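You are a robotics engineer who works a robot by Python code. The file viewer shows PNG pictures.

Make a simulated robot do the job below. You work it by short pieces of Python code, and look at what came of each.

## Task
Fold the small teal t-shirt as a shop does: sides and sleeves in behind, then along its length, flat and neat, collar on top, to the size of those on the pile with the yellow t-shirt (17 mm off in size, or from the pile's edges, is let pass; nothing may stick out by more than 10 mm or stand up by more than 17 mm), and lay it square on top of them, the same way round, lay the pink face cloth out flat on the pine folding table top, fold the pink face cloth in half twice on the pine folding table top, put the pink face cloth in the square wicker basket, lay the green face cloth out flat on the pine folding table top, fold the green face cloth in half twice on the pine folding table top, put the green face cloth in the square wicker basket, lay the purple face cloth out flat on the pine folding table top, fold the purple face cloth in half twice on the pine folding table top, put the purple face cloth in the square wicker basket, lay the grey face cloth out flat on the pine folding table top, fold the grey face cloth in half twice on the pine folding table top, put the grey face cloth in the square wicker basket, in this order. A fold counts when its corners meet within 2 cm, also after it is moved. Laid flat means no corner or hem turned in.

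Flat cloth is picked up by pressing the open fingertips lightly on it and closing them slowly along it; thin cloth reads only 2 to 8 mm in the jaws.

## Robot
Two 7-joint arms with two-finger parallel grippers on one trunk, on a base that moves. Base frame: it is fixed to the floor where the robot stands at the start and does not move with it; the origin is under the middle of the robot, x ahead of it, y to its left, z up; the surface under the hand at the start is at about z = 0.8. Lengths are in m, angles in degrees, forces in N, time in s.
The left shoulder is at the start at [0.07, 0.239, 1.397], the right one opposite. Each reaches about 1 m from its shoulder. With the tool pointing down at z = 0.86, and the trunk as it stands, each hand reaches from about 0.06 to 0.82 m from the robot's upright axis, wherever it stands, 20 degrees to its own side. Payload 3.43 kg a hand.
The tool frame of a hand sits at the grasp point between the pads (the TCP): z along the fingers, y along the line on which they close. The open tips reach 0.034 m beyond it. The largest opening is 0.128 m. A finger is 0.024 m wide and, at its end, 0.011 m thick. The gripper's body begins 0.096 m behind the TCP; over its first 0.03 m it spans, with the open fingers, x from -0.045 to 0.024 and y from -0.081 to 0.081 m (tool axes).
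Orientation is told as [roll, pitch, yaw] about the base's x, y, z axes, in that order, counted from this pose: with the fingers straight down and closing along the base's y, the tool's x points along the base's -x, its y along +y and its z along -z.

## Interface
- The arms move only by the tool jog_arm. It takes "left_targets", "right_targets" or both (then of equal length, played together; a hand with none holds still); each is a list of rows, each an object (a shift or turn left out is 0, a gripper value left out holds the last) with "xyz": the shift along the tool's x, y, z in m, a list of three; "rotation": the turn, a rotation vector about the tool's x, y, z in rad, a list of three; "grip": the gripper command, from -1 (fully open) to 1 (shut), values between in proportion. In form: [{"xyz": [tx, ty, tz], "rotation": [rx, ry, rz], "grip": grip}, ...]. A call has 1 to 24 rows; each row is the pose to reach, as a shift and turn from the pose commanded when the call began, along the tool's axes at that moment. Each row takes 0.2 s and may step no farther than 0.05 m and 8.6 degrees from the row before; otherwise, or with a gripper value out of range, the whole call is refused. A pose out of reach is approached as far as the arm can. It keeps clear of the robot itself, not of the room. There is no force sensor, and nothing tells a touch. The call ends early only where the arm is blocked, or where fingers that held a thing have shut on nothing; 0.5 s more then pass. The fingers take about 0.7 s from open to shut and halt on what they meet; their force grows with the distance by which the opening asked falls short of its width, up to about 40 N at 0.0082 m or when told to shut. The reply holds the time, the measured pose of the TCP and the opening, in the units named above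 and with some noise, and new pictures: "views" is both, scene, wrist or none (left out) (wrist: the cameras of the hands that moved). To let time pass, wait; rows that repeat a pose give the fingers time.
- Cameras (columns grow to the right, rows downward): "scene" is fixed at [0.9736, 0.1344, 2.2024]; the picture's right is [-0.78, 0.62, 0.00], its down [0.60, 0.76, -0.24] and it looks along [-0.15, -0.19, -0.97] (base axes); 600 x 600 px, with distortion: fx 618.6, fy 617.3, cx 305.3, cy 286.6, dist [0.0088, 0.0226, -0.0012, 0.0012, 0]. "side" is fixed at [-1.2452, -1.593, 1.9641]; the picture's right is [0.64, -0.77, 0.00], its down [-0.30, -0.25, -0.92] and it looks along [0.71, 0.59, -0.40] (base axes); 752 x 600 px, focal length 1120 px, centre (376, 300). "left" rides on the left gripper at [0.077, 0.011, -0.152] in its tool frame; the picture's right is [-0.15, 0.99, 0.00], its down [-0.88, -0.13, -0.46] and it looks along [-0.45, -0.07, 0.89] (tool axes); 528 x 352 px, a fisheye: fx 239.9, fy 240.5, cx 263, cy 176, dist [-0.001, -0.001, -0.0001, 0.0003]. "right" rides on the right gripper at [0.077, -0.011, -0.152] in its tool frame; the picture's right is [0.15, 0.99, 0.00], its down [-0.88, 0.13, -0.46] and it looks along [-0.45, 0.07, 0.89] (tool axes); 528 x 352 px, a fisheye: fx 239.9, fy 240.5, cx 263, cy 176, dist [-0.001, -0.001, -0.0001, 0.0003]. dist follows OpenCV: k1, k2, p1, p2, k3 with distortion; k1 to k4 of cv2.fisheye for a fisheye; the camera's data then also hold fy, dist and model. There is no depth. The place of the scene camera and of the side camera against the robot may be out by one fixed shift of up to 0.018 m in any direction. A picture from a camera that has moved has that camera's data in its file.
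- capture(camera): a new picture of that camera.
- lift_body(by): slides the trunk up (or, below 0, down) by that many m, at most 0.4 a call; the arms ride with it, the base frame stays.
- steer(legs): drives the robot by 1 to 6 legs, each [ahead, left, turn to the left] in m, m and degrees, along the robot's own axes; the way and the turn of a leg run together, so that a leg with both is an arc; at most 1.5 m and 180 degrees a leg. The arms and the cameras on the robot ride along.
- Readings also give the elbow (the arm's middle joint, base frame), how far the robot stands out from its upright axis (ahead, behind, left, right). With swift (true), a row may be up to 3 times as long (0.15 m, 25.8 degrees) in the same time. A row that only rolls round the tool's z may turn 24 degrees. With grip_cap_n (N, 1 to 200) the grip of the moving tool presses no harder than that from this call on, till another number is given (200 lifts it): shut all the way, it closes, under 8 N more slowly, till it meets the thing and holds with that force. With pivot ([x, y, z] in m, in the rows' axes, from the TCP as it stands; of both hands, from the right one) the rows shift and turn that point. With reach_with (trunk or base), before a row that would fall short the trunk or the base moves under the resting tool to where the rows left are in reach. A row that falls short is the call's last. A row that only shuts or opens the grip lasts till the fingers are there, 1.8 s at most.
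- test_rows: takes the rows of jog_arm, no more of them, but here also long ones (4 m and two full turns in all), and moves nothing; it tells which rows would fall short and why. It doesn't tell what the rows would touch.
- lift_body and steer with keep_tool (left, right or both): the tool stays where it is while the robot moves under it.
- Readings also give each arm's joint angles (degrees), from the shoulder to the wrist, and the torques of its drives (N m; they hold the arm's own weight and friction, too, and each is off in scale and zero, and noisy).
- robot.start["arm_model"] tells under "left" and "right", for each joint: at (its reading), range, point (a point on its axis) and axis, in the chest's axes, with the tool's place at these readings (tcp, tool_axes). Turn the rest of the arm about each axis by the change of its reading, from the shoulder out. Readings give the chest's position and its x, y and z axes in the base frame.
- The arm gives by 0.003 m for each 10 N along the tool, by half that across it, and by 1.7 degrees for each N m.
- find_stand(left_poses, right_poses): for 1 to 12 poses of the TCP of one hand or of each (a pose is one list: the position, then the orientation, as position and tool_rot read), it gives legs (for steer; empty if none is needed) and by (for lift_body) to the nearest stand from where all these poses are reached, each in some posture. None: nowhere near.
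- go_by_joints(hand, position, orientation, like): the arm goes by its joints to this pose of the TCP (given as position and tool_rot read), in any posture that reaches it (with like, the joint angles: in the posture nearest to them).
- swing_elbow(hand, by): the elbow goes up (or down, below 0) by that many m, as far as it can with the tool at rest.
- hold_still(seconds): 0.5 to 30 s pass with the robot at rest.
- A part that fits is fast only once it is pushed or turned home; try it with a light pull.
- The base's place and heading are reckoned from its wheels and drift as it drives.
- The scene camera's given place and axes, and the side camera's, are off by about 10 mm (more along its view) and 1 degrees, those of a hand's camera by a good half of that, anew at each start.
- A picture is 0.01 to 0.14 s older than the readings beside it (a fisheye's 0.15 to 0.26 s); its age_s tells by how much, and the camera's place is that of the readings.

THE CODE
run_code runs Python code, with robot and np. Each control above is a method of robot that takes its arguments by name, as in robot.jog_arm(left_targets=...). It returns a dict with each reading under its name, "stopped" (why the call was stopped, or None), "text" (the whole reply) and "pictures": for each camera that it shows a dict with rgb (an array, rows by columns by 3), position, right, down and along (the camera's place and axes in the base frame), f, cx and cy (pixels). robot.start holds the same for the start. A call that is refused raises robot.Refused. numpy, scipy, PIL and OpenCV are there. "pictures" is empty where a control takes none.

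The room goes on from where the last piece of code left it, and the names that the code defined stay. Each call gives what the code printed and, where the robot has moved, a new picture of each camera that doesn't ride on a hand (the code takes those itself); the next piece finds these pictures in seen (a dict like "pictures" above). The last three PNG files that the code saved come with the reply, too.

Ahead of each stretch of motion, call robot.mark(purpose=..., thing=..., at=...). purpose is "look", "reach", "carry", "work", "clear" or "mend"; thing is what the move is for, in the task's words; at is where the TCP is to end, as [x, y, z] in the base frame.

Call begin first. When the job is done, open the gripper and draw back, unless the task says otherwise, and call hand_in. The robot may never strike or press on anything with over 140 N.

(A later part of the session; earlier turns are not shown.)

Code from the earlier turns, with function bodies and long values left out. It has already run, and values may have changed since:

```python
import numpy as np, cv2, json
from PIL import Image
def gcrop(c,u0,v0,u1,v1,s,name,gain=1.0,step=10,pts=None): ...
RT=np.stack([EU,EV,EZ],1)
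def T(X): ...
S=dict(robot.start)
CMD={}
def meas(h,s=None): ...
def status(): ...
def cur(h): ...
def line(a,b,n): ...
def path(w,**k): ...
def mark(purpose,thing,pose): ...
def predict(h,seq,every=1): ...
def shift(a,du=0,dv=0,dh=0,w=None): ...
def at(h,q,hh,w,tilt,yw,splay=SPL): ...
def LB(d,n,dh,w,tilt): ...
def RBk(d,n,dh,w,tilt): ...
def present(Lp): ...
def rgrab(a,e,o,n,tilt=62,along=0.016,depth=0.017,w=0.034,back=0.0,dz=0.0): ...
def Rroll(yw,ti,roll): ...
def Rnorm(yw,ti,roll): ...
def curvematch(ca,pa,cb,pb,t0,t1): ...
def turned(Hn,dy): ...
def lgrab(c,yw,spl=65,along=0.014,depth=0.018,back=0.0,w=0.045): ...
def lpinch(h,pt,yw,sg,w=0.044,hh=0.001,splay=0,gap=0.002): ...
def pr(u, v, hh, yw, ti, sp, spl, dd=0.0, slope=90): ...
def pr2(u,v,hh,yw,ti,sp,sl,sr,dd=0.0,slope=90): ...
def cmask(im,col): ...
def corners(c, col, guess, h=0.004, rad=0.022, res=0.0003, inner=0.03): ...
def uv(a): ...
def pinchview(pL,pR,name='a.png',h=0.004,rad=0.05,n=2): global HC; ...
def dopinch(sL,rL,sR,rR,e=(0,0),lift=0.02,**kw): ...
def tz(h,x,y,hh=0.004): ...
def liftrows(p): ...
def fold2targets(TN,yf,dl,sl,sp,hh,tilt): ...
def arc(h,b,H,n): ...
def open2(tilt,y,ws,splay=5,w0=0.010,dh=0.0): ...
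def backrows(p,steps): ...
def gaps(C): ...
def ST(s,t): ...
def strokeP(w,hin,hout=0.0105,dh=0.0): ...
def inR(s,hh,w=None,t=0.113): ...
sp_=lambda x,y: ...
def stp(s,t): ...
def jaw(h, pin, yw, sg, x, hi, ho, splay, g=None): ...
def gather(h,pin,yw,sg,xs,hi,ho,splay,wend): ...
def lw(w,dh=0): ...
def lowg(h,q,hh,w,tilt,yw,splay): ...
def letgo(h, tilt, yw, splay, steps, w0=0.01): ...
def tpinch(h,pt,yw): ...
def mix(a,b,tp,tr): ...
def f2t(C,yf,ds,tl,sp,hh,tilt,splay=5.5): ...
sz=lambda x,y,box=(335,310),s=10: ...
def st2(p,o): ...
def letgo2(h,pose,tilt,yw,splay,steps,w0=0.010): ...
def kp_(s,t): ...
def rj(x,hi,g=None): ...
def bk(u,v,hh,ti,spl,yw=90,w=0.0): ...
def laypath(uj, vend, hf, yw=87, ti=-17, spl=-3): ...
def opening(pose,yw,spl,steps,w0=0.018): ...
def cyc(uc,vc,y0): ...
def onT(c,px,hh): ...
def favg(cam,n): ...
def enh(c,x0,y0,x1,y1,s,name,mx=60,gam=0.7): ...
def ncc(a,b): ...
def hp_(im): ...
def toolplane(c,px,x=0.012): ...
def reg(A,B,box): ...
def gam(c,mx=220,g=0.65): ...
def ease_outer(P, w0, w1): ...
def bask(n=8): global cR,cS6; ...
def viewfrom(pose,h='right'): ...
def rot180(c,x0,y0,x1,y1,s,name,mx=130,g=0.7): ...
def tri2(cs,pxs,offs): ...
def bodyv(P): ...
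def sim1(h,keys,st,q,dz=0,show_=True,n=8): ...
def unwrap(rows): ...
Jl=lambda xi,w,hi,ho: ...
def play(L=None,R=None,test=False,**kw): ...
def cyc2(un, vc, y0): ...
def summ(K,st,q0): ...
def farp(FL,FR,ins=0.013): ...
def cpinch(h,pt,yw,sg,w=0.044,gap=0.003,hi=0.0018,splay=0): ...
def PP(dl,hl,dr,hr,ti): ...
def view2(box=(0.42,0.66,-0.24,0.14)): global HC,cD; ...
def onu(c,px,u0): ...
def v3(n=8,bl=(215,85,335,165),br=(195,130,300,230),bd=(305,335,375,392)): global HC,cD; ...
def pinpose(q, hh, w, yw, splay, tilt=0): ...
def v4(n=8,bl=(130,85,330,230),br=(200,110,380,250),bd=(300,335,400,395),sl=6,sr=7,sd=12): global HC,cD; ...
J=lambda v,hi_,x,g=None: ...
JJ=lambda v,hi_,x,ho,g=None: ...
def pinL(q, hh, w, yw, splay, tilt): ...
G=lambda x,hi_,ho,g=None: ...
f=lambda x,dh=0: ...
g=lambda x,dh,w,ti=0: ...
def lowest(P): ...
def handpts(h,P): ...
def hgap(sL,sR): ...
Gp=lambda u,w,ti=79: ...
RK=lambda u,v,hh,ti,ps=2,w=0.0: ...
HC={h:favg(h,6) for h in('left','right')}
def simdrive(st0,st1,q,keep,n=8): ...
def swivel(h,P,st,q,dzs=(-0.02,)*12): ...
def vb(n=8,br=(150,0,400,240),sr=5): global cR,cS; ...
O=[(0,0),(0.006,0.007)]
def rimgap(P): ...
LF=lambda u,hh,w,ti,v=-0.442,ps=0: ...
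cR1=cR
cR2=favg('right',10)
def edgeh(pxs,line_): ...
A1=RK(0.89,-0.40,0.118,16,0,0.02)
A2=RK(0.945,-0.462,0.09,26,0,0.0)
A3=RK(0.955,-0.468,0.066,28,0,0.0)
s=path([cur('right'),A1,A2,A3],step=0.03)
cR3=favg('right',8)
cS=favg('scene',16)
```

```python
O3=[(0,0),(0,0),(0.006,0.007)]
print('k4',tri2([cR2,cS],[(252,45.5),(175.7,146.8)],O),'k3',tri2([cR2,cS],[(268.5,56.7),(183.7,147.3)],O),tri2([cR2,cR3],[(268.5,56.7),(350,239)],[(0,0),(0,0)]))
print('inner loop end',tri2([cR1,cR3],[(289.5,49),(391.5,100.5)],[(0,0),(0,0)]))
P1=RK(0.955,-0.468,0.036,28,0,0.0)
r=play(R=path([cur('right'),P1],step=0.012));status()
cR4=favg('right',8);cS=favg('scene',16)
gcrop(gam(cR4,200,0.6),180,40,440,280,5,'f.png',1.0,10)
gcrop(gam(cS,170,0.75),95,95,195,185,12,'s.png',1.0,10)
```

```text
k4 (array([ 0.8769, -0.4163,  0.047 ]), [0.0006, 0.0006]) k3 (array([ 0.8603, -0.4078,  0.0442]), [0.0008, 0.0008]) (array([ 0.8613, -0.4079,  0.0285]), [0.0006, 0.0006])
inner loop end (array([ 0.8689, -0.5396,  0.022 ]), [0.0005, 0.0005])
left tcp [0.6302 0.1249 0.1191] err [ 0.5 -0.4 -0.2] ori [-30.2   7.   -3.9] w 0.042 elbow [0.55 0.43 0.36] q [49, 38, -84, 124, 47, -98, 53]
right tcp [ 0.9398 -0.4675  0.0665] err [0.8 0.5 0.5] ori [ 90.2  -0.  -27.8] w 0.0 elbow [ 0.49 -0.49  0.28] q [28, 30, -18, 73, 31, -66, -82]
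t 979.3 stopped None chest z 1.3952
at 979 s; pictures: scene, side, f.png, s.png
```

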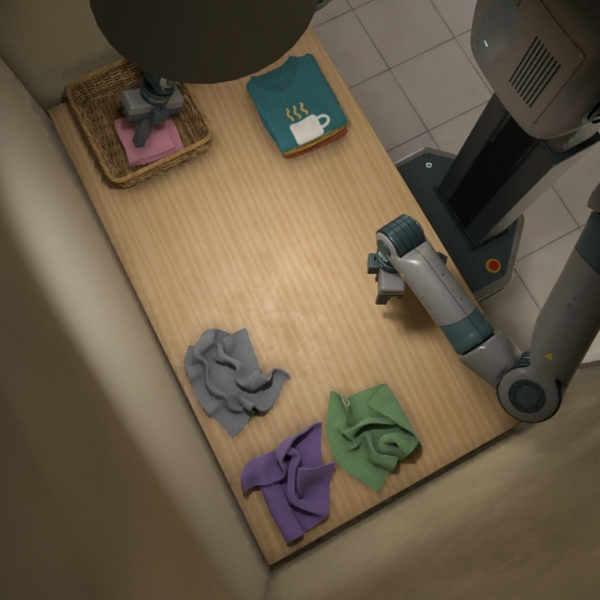

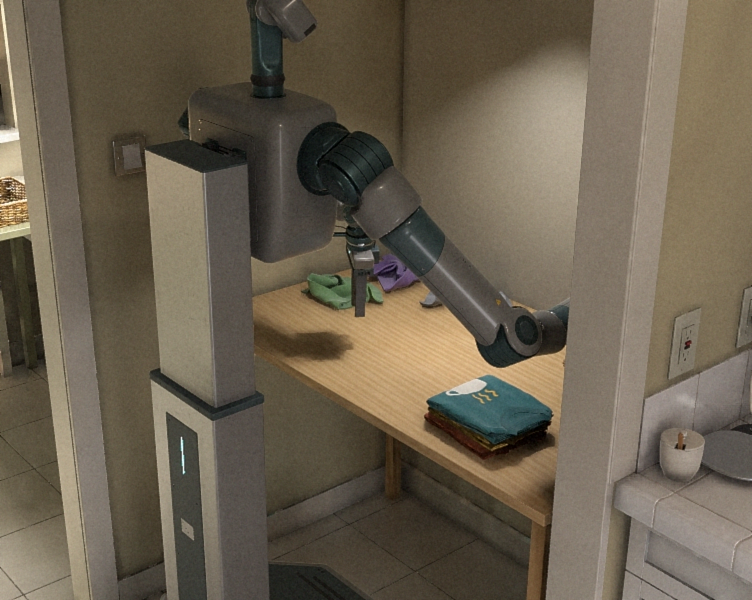

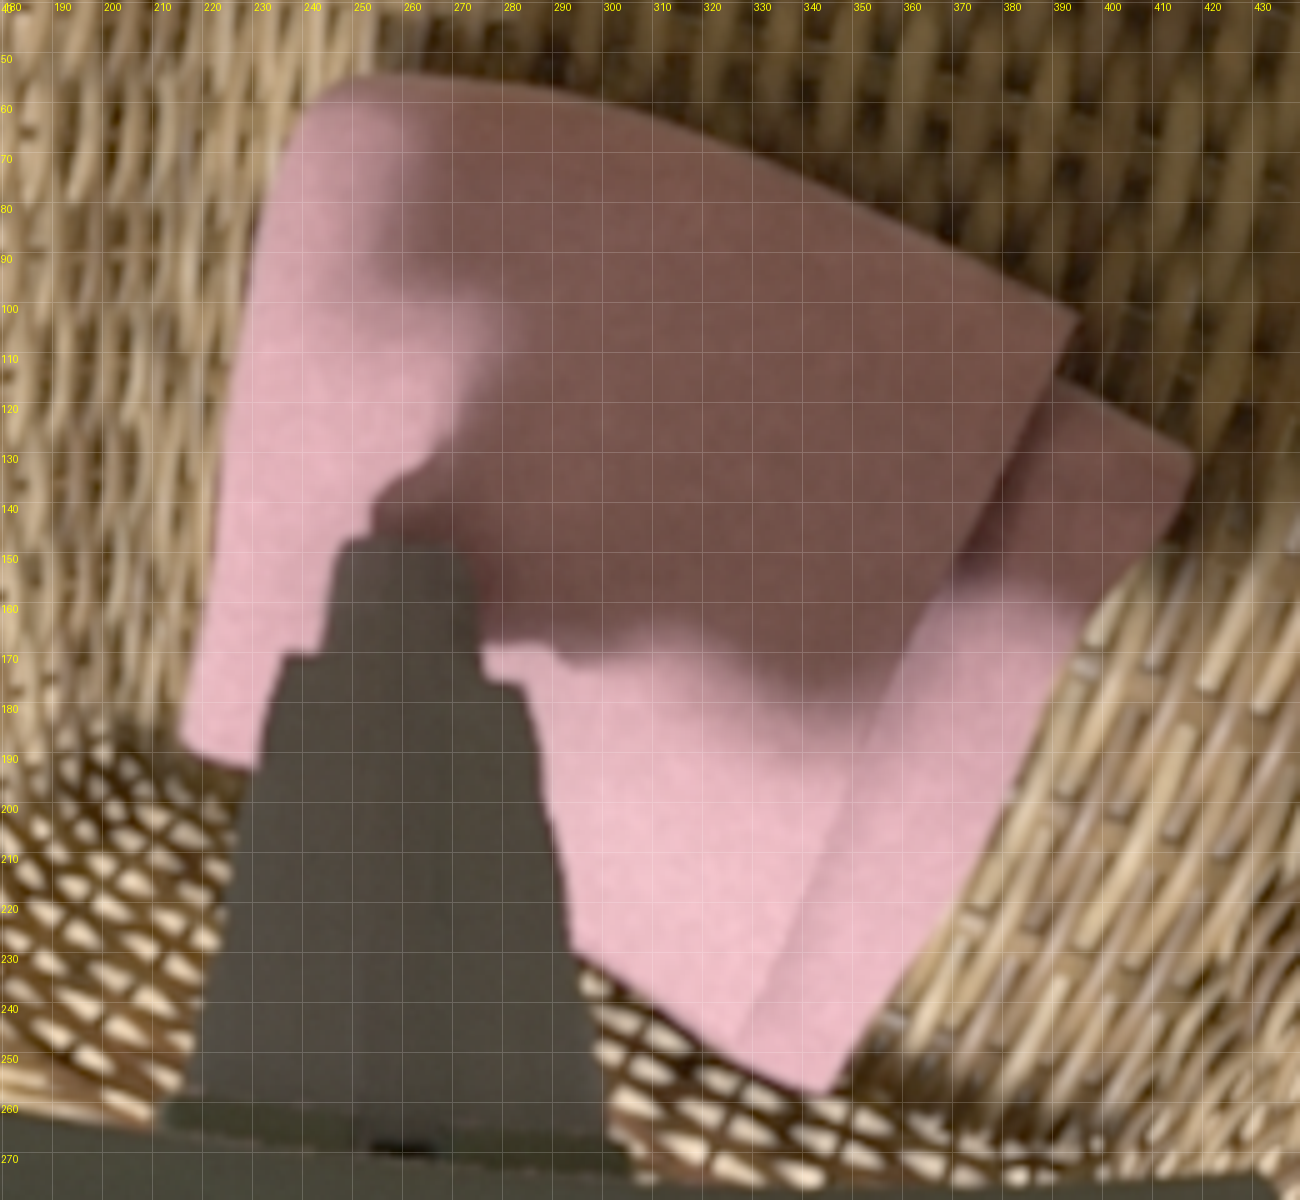

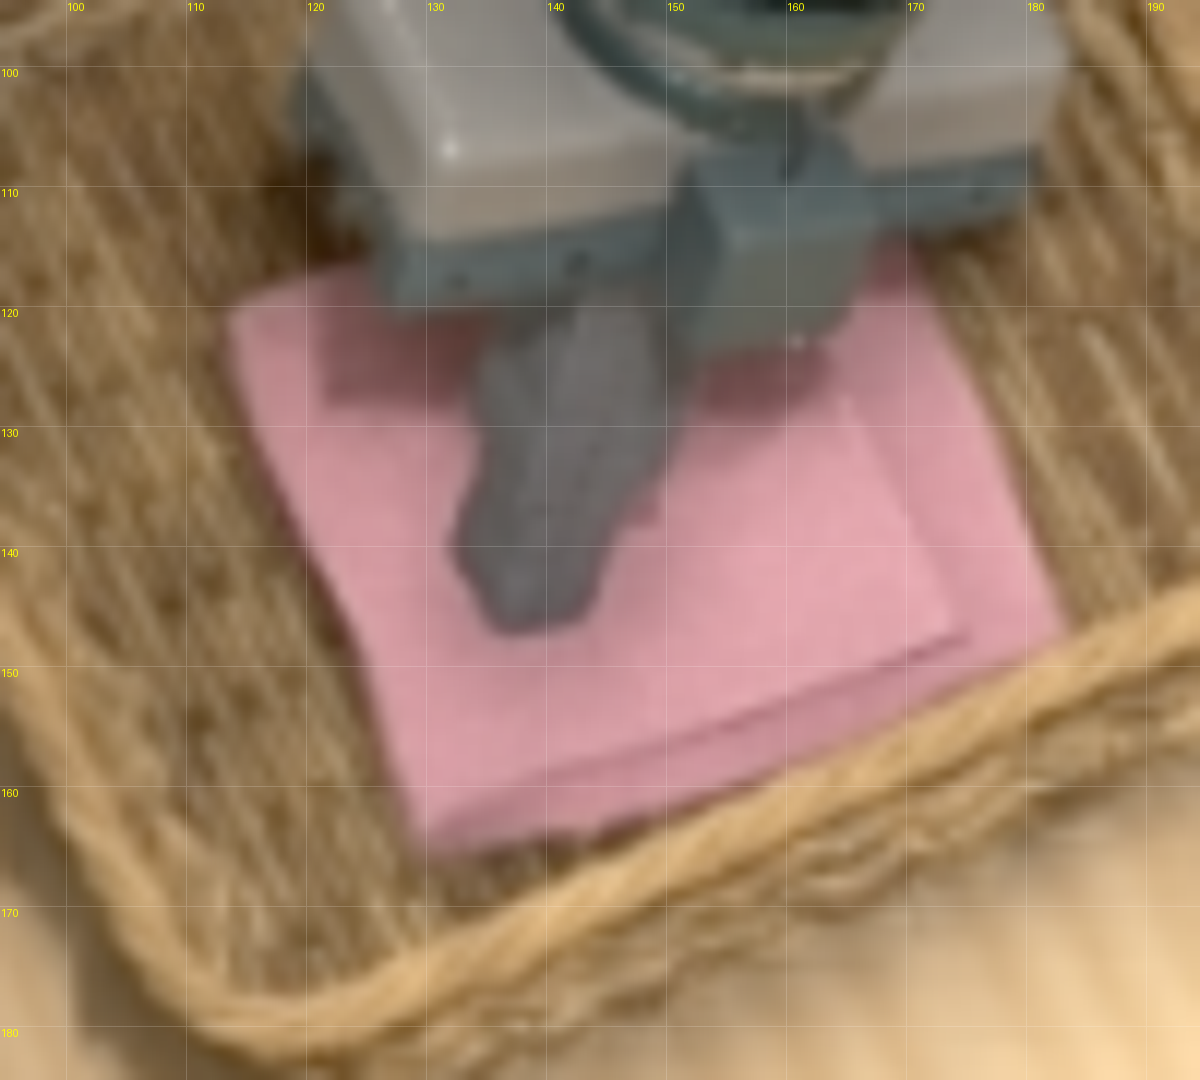

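```python
def errs(h,n=1):
    p,R=meas(h);return ((p-CMD[h][0])@RT*1000).round(1)
print(lowest(cur('right')).round(4),errs('right'),np.round(S['right_drive torques'],1) if 'right_drive torques' in S else [k for k in S if k.startswith('right')])
for hh in (0.032,0.0285):
    r=play(R=[RK(0.955,-0.468,hh,28,0,0.0)]*2)
    tq=[k for k in S if k.startswith('right') and 'torq' in k][0]
    print(lowest(cur('right')).round(4),errs('right'),np.round(S[tq],1))
    if errs('right')[2]>2.2: break
cR4=favg('right',8);cS=favg('scene',16)
gcrop(gam(cR4,200,0.6),180,40,440,280,5,'f.png',1.0,10)
gcrop(gam(cS,170,0.75),95,95,195,185,12,'s.png',1.0,10)
```

```text
[ 0.9453 -0.456   0.0308] [0.8 0.5 0.5] ['right_position', 'right_tool_rot', 'right_width', 'right_joint angles', 'right_joint torques', 'right_elbow', "right joints allow a turn about the tool's z of"]
[ 0.9453 -0.456   0.0268] [1.  0.7 1.2] [19.3  9.7  4.7  7.2 -0.2  0.5  0.2]
[ 0.9453 -0.456   0.0233] [0.5 0.4 2.3] [17.9  9.9  4.4  6.3 -0.3  0.2  0.1]
at 980 s; pictures: scene, side, f.png, s.png
```

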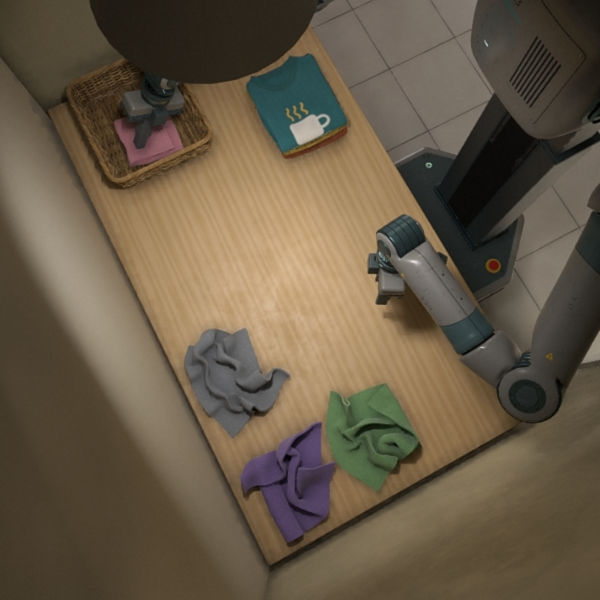

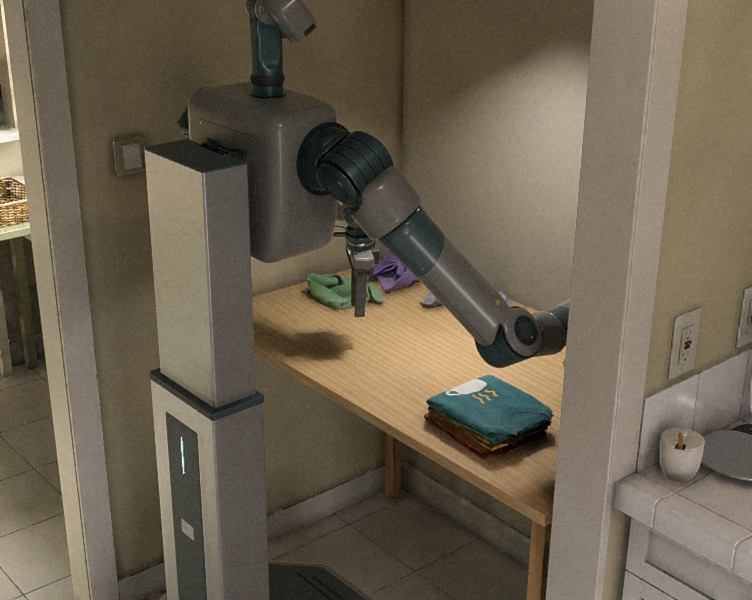

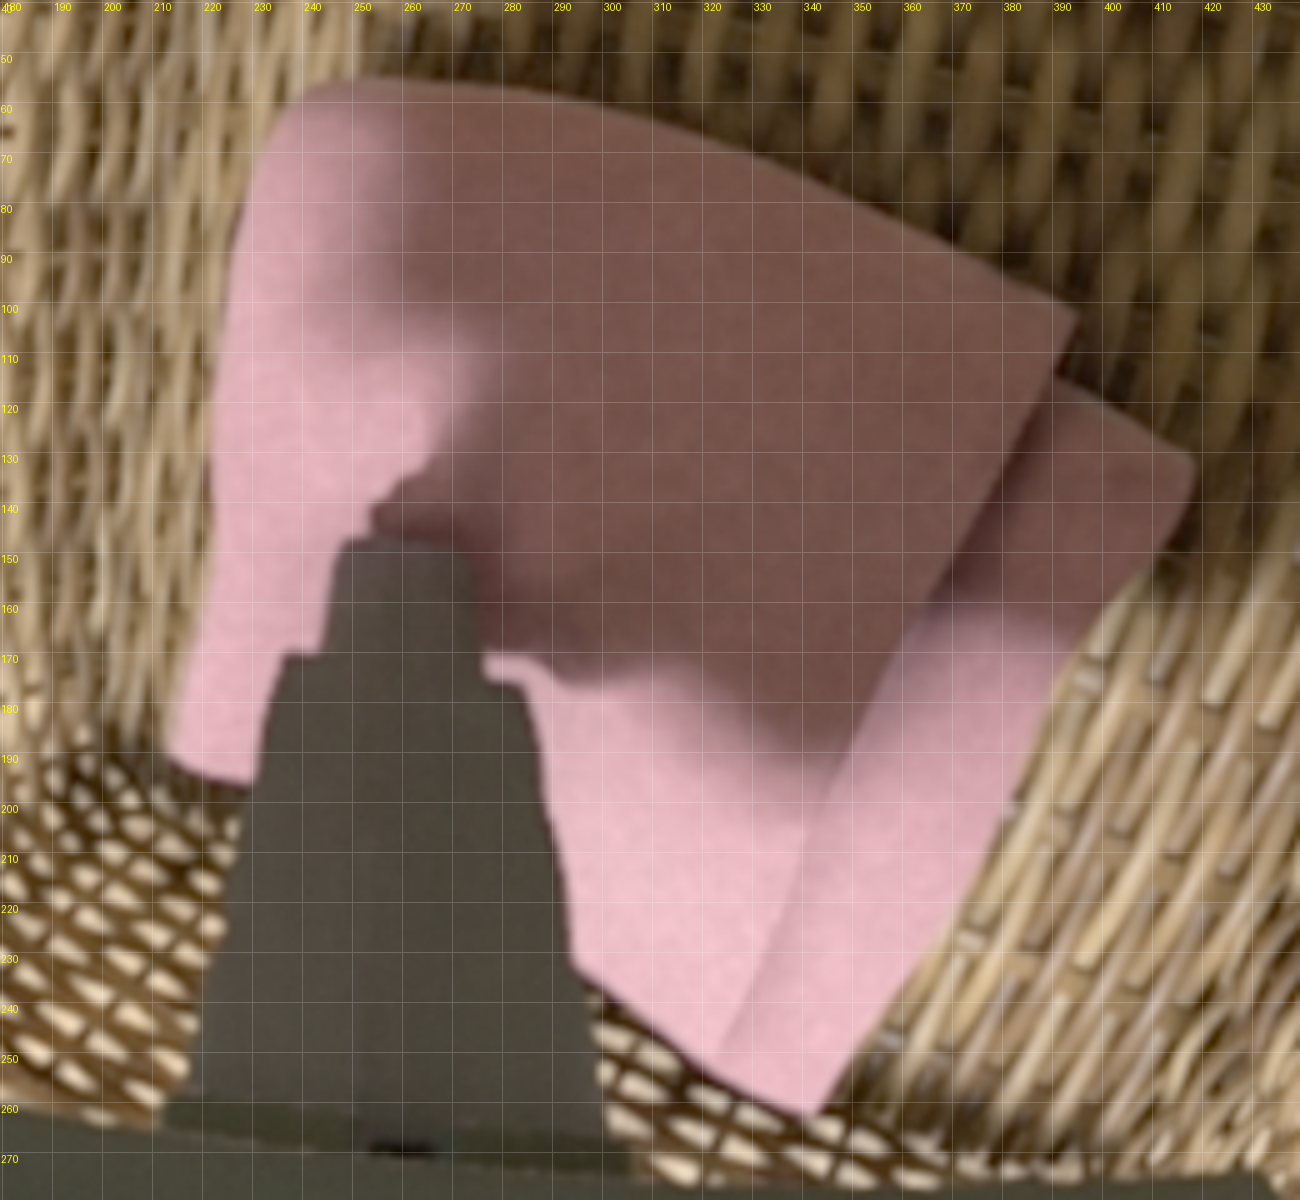

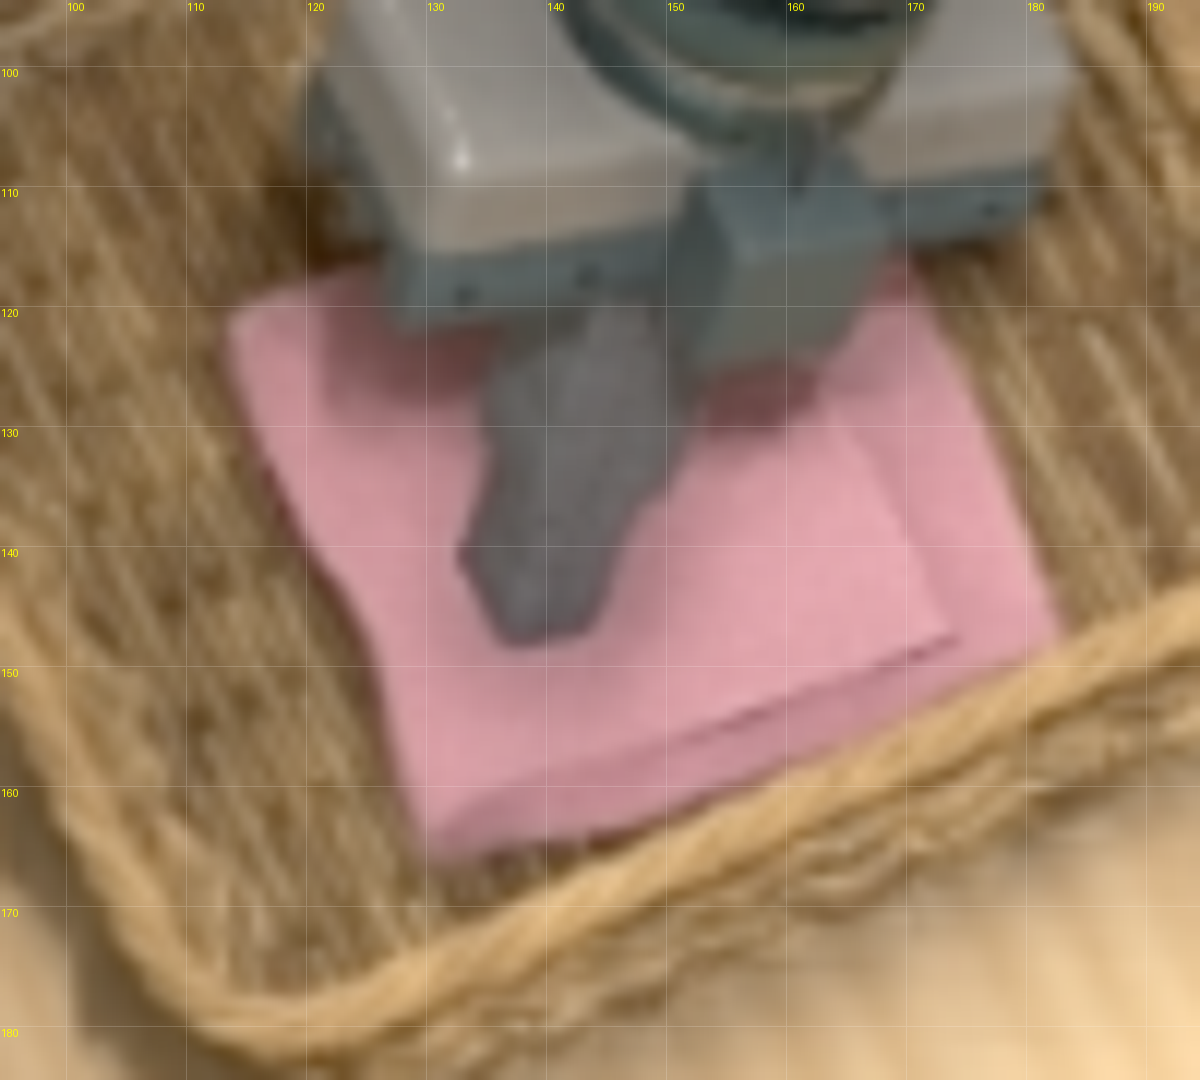

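```python
def RS(u,v,hl,ti,sp,w=0.0,yw=0):
    P=at('right',(u,v),0.03,w,ti,yw,sp);return shift(P,dh=hl-lowest(P)[2])
B0=RS(0.953,-0.468,0.052,27,0);B1=RS(0.905,-0.50,0.056,14,-7);B2=RS(0.897,-0.505,0.0215,11,-8);B3=RS(0.862,-0.580,0.0215,11,-8)
s1=path([cur('right'),B0,B1,shift(B2,dh=0.012),B2],step=0.02);s2=line(B2,B3,8)
predict('right',s1+s2);print([rimgap(x) for x in(B2,B3)],min(T(x)[1] for x in handpts('right',B3)),lowest(B2),len(s1))
```

```text
right elbow v range -0.54 -0.49 h min 0.28 end [ 0.47 -0.54  0.31] q [28, 38, -20, 71, 33, -80, -85] res 0.0001
[(0.043, 0.071), (0.043, 0.138)] -0.6488851352566775 [ 0.88652077 -0.49311678  0.0215    ] 7
at 980 s; pictures: none, as the robot has not moved
```

```python
mark('mend','pink face cloth',B3)
r=play(R=s1+[B2]);print(errs('right'))
cSa=favg('scene',12)
if errs('right')[2]<4: r=play(R=s2[:5]);print(errs('right'))
cR4=favg('right',8);cS=favg('scene',16)
gcrop(gam(cR4,200,0.6),120,40,400,280,4,'f.png',1.0,10)
gcrop(gam(cSa,170,0.75),95,85,205,185,10,'t.png',1.0,10)
gcrop(gam(cS,170,0.75),95,85,205,185,10,'s.png',1.0,10)
```

```text
[0.7 0.7 1.7]
[0.7 1.2 1.7]
at 984 s; pictures: scene, side, f.png, t.png, s.png
```

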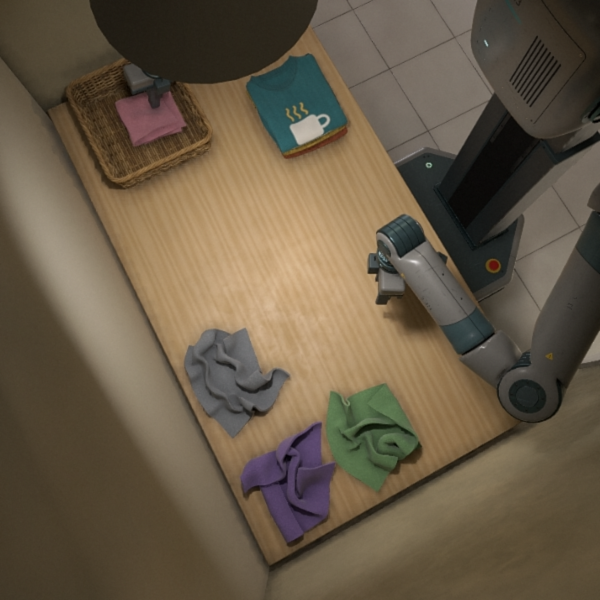

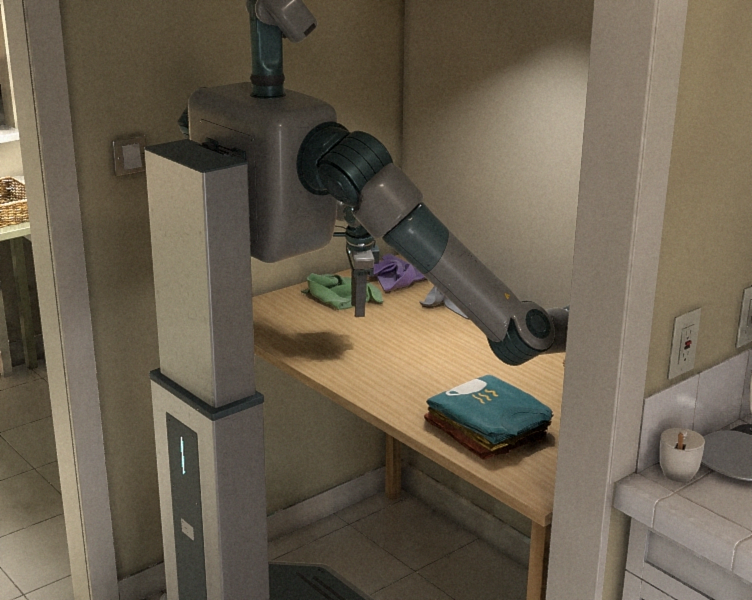

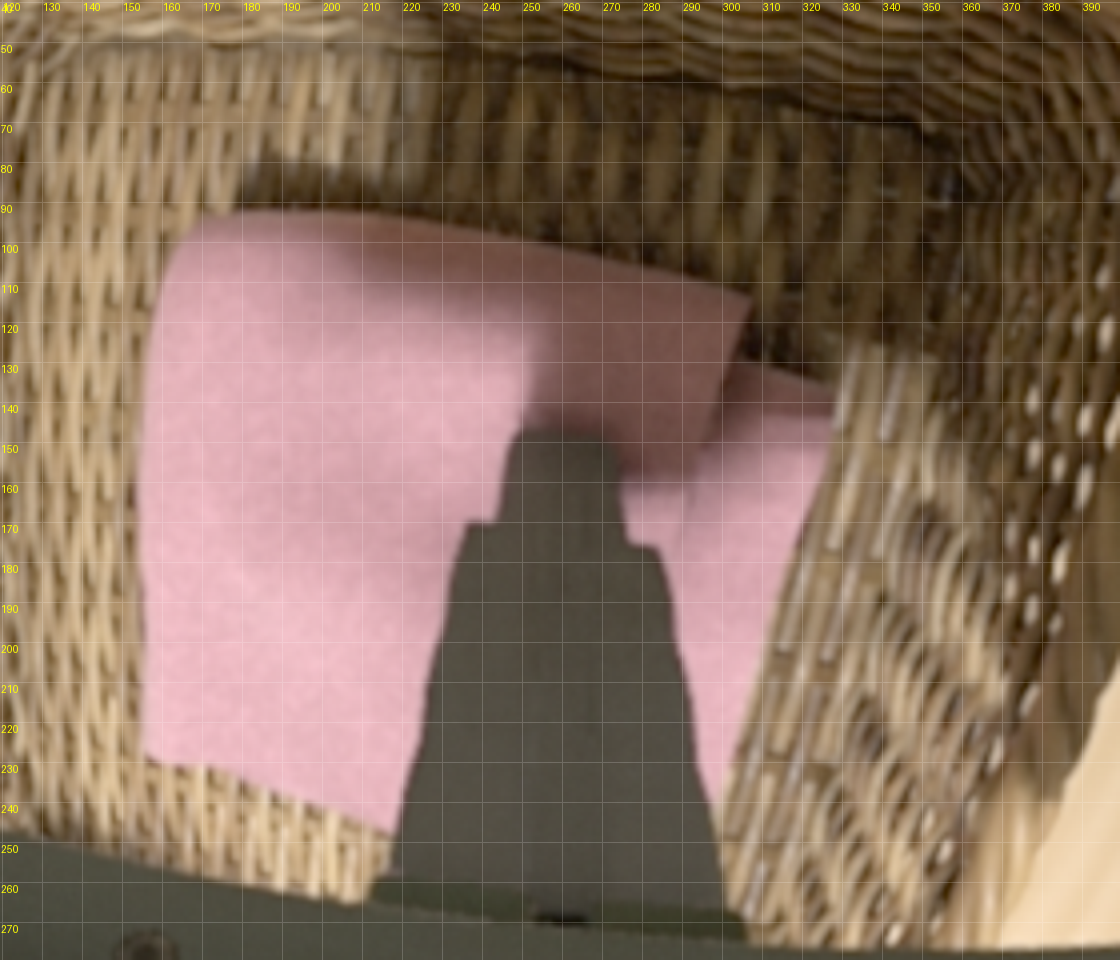

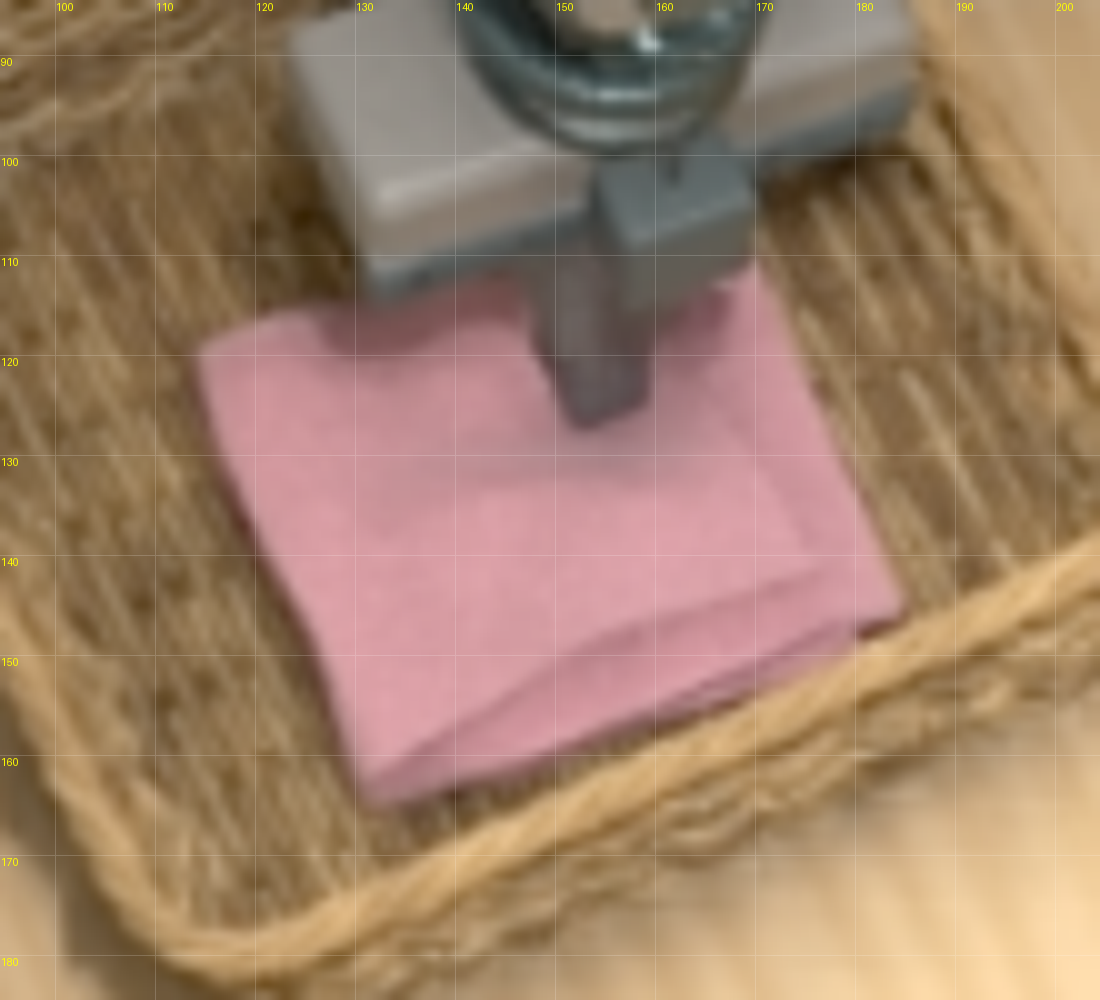

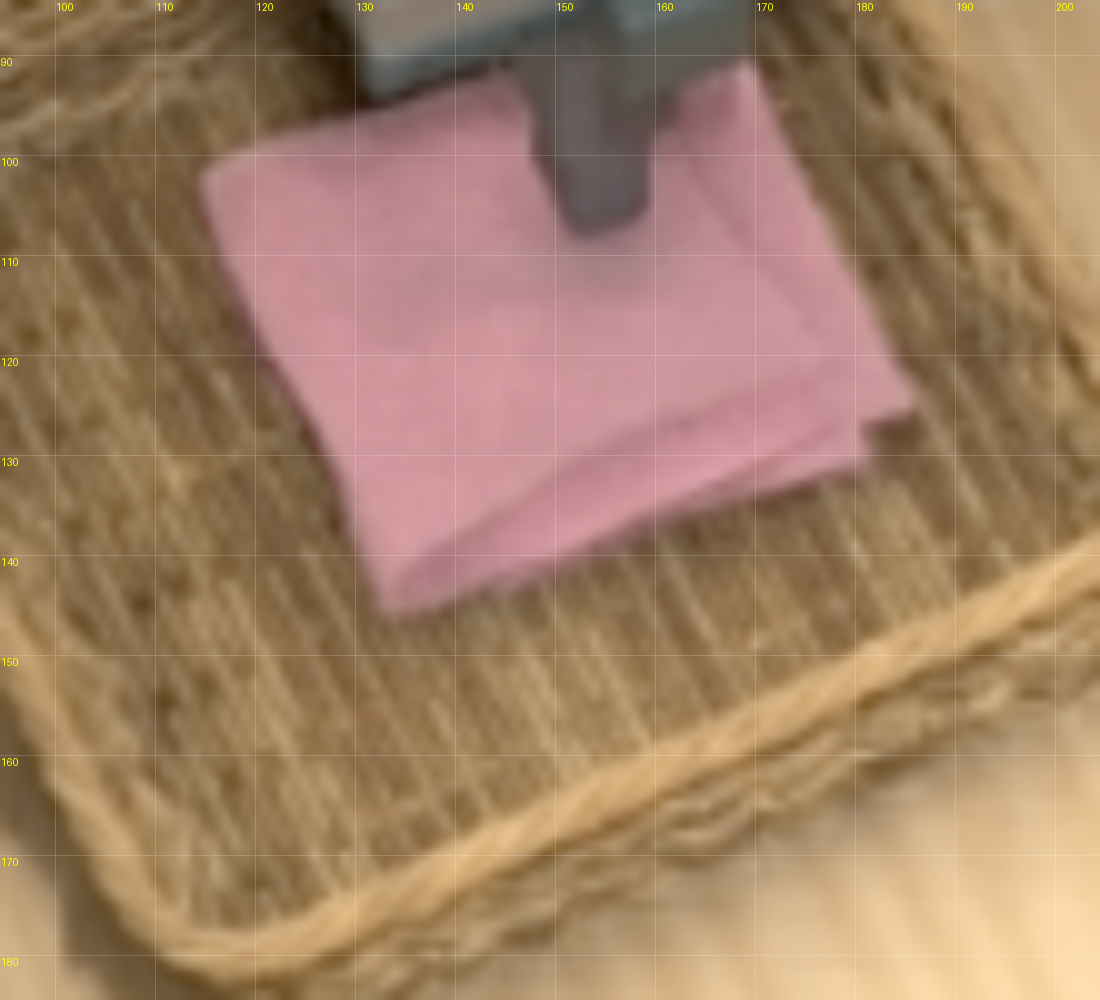

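```python
c0=cur('right');B4=shift(c0,du=0.040,dv=-0.004)
B5=shift(B4,dh=0.03);B6=at('right',(0.875,-0.485),0.075,0.034,20,-15,0)
s1=line(c0,B4,4)+[B4]+path([B4,B5,B6],step=0.025)
predict('right',s1);print(rimgap(B6))
mark('mend','pink face cloth',B6)
r=play(R=s1)
cR4=favg('right',8);cS=favg('scene',16)
gcrop(gam(cR4,200,0.6),140,20,380,240,5,'f.png',1.0,10)
gcrop(gam(cS,170,0.75),85,85,195,175,10,'s.png',1.0,10)
```

```text
right elbow v range -0.52 -0.5 h min 0.28 end [ 0.46 -0.51  0.28] q [23, 33, -15, 89, 28, -86, -63] res 0.0002
(0.048, 0.076)
at 986 s; pictures: scene, side, f.png, s.png
```

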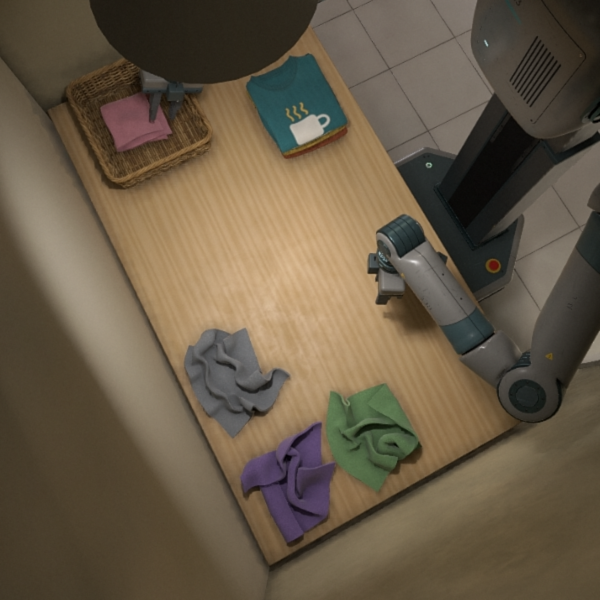

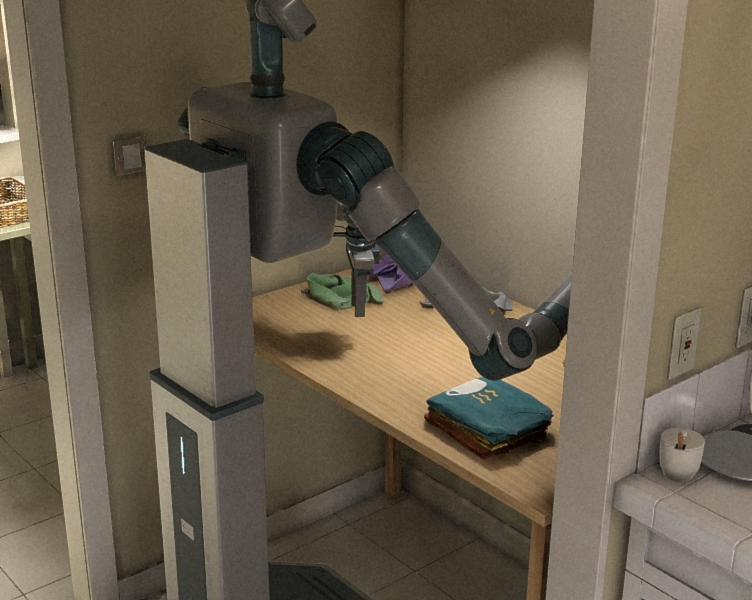

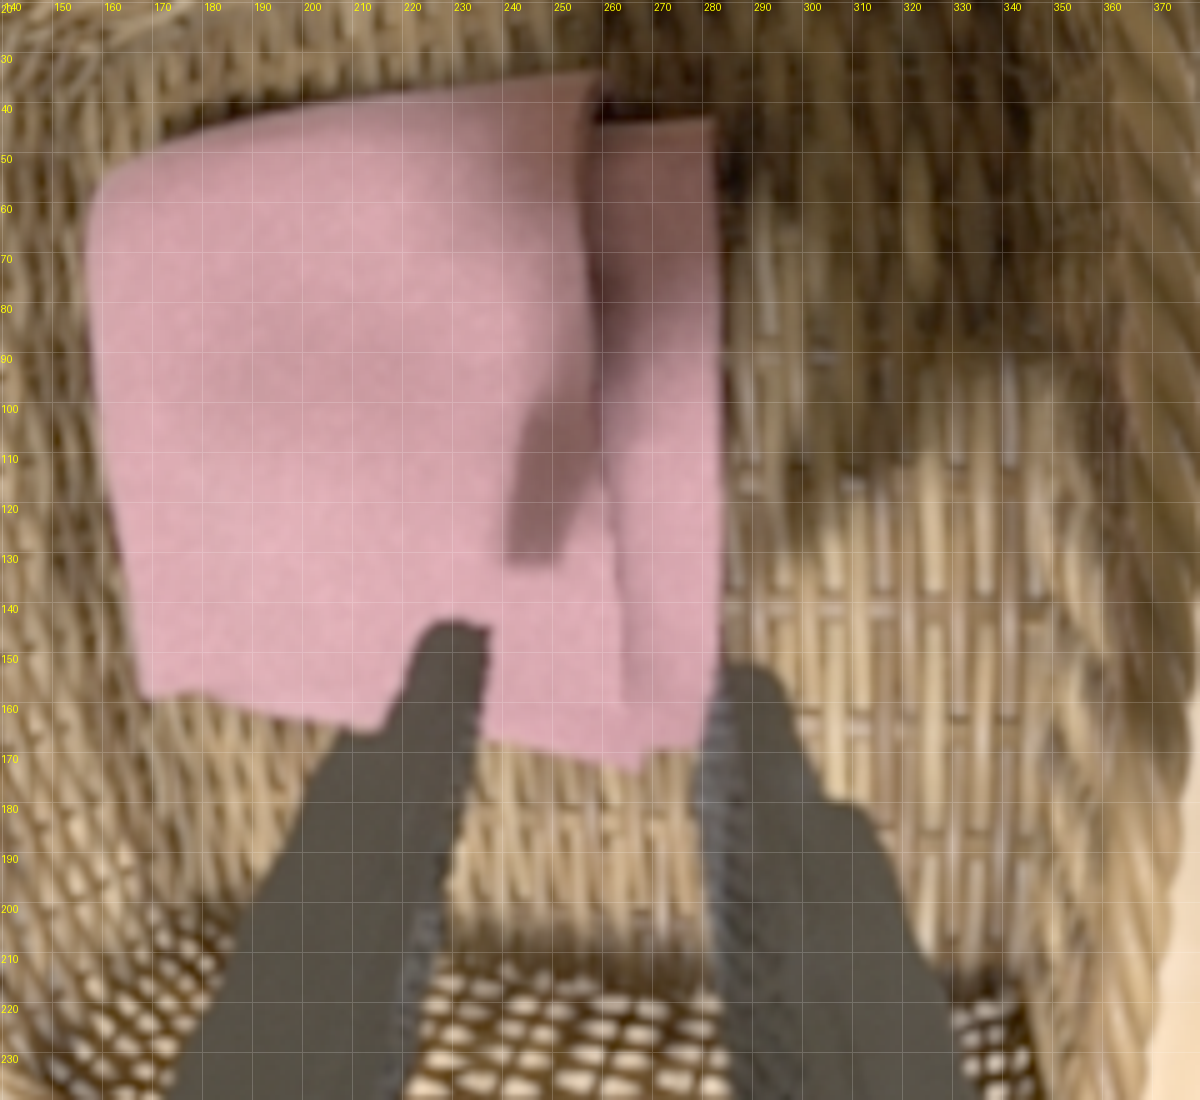

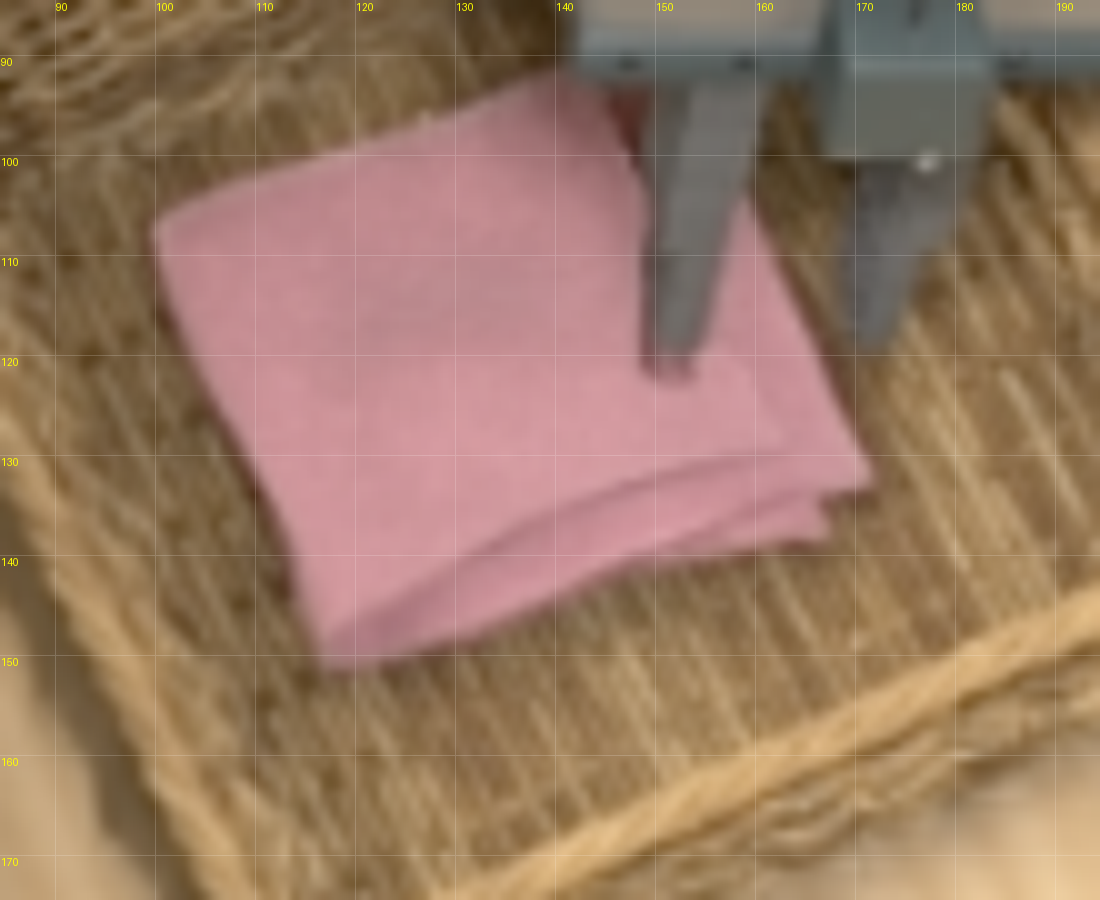

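```python
C={'k4':tri2([cR4,cS],[(264,161.5),(164,130)],O)[0],'k3':tri2([cR4,cS],[(281,168.5),(172,133)],O)[0],'k2':tri2([cR4,cS],[(267.5,174),(167.5,138.3)],O)[0],'FL':tri2([cR4,cS],[(167.5,159),(116.5,151)],O)[0]}
print(C);gaps(C)
for px in((283.5,130),(283.5,100)): print([onT(cR4,px,hh).round(4) for hh in(0.02,0.03)])
for px in((262.5,135),(258.5,100)): print([onT(cR4,px,hh).round(4) for hh in(0.025,0.035)])
```

```text
{'k4': array([ 0.8833, -0.4731,  0.0396]), 'k3': array([ 0.8695, -0.4627,  0.0296]), 'k2': array([ 0.8849, -0.4557,  0.0285]), 'FL': array([ 1.0056, -0.4744,  0.0409])}
k4 k3 xy 17.3 3d 20.0 | k4 k2 xy 17.5 3d 20.7 | k4 FL xy 122.3 3d 122.3 | k3 k2 xy 16.9 3d 17.0 | k3 FL xy 136.6 3d 137.1 | k2 FL xy 122.1 3d 122.8 | 
[array([ 0.8677, -0.4993,  0.02  ]), array([ 0.8648, -0.5014,  0.03  ])]
[array([ 0.8656, -0.5286,  0.02  ]), array([ 0.8628, -0.5294,  0.03  ])]
[array([ 0.888 , -0.4956,  0.025 ]), array([ 0.8842, -0.4979,  0.035 ])]
[array([ 0.8889, -0.5303,  0.025 ]), array([ 0.885, -0.531,  0.035])]
at 986 s; pictures: none, as the robot has not moved
```

```python
for px in((150,131.5),(140,136)):
    print([(onT(cS,px,hh)-[0.006,0.007,0]).round(4) for hh in(0.04,0.05)])
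pin=np.array([0.894,-0.518]);YW=-95
for sp in(0,6,10):
    J0=jaw('right',pin,YW,-1,0.054,0.026,0.036,sp)
    print(sp,(J0[1][:,2]@RT).round(2),lowest(J0).round(4),rimgap(J0))
    s1=path([cur('right'),shift(J0,dh=0.05),J0],step=0.02,ang=12)
    predict('right',s1)
```

```text
[array([ 0.9146, -0.4848,  0.04  ]), array([ 0.9147, -0.4791,  0.05  ])]
[array([ 0.9407, -0.4853,  0.04  ]), array([ 0.9406, -0.4795,  0.05  ])]
0 [ 0.02  0.18 -0.98] [ 0.905  -0.5298  0.024 ] (0.094, 0.07)
right elbow v range -0.5 -0.43 h min 0.27 end [ 0.57 -0.43  0.32] q [41, 20, 7, 48, 21, -94, -12] res 0.0002
6 [ 0.12  0.17 -0.98] [ 0.8812 -0.5275  0.0227] (0.085, 0.069)
right elbow v range -0.5 -0.43 h min 0.27 end [ 0.54 -0.43  0.29] q [35, 19, 10, 58, 21, -93, -11] res 0.0002
10 [ 0.19  0.17 -0.97] [ 0.8813 -0.5274  0.0219] (0.076, 0.069)
right elbow v range -0.5 -0.43 h min 0.27 end [ 0.53 -0.43  0.27] q [32, 19, 11, 63, 22, -91, -11] res 0.0001
at 986 s; pictures: none, as the robot has not moved
```

```python
J0=jaw('right',pin,YW,-1,0.054,0.026,0.036,6)
c0=cur('right');M1=mix(c0,shift(J0,dh=0.045),1,1)
s1=path([c0,M1],step=0.02,ang=8)+path([M1,J0],step=0.014)
mark('mend','pink face cloth',J0)
r=play(R=s1);status()
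cR4=favg('right',8);cS=favg('scene',16)
gcrop(gam(cR4,200,0.6),160,60,380,240,6,'f.png',1.0,10)
gcrop(gam(cS,170,0.75),85,85,195,175,10,'s.png',1.0,10)
```

```text
left tcp [0.6301 0.1252 0.119 ] err [ 0.4 -0.1 -0.3] ori [-30.2   7.   -3.9] w 0.042 elbow [0.55 0.43 0.36] q [49, 38, -84, 124, 47, -98, 53]
right tcp [ 0.8931 -0.497   0.0652] err [0.8 0.5 1. ] ori [-6.2 10.  -6.9] w 0.0539 elbow [ 0.54 -0.44  0.29] q [34, 20, 9, 60, 23, -94, -10]
t 990.2 stopped None chest z 1.3958
at 990 s; pictures: scene, side, f.png, s.png
```

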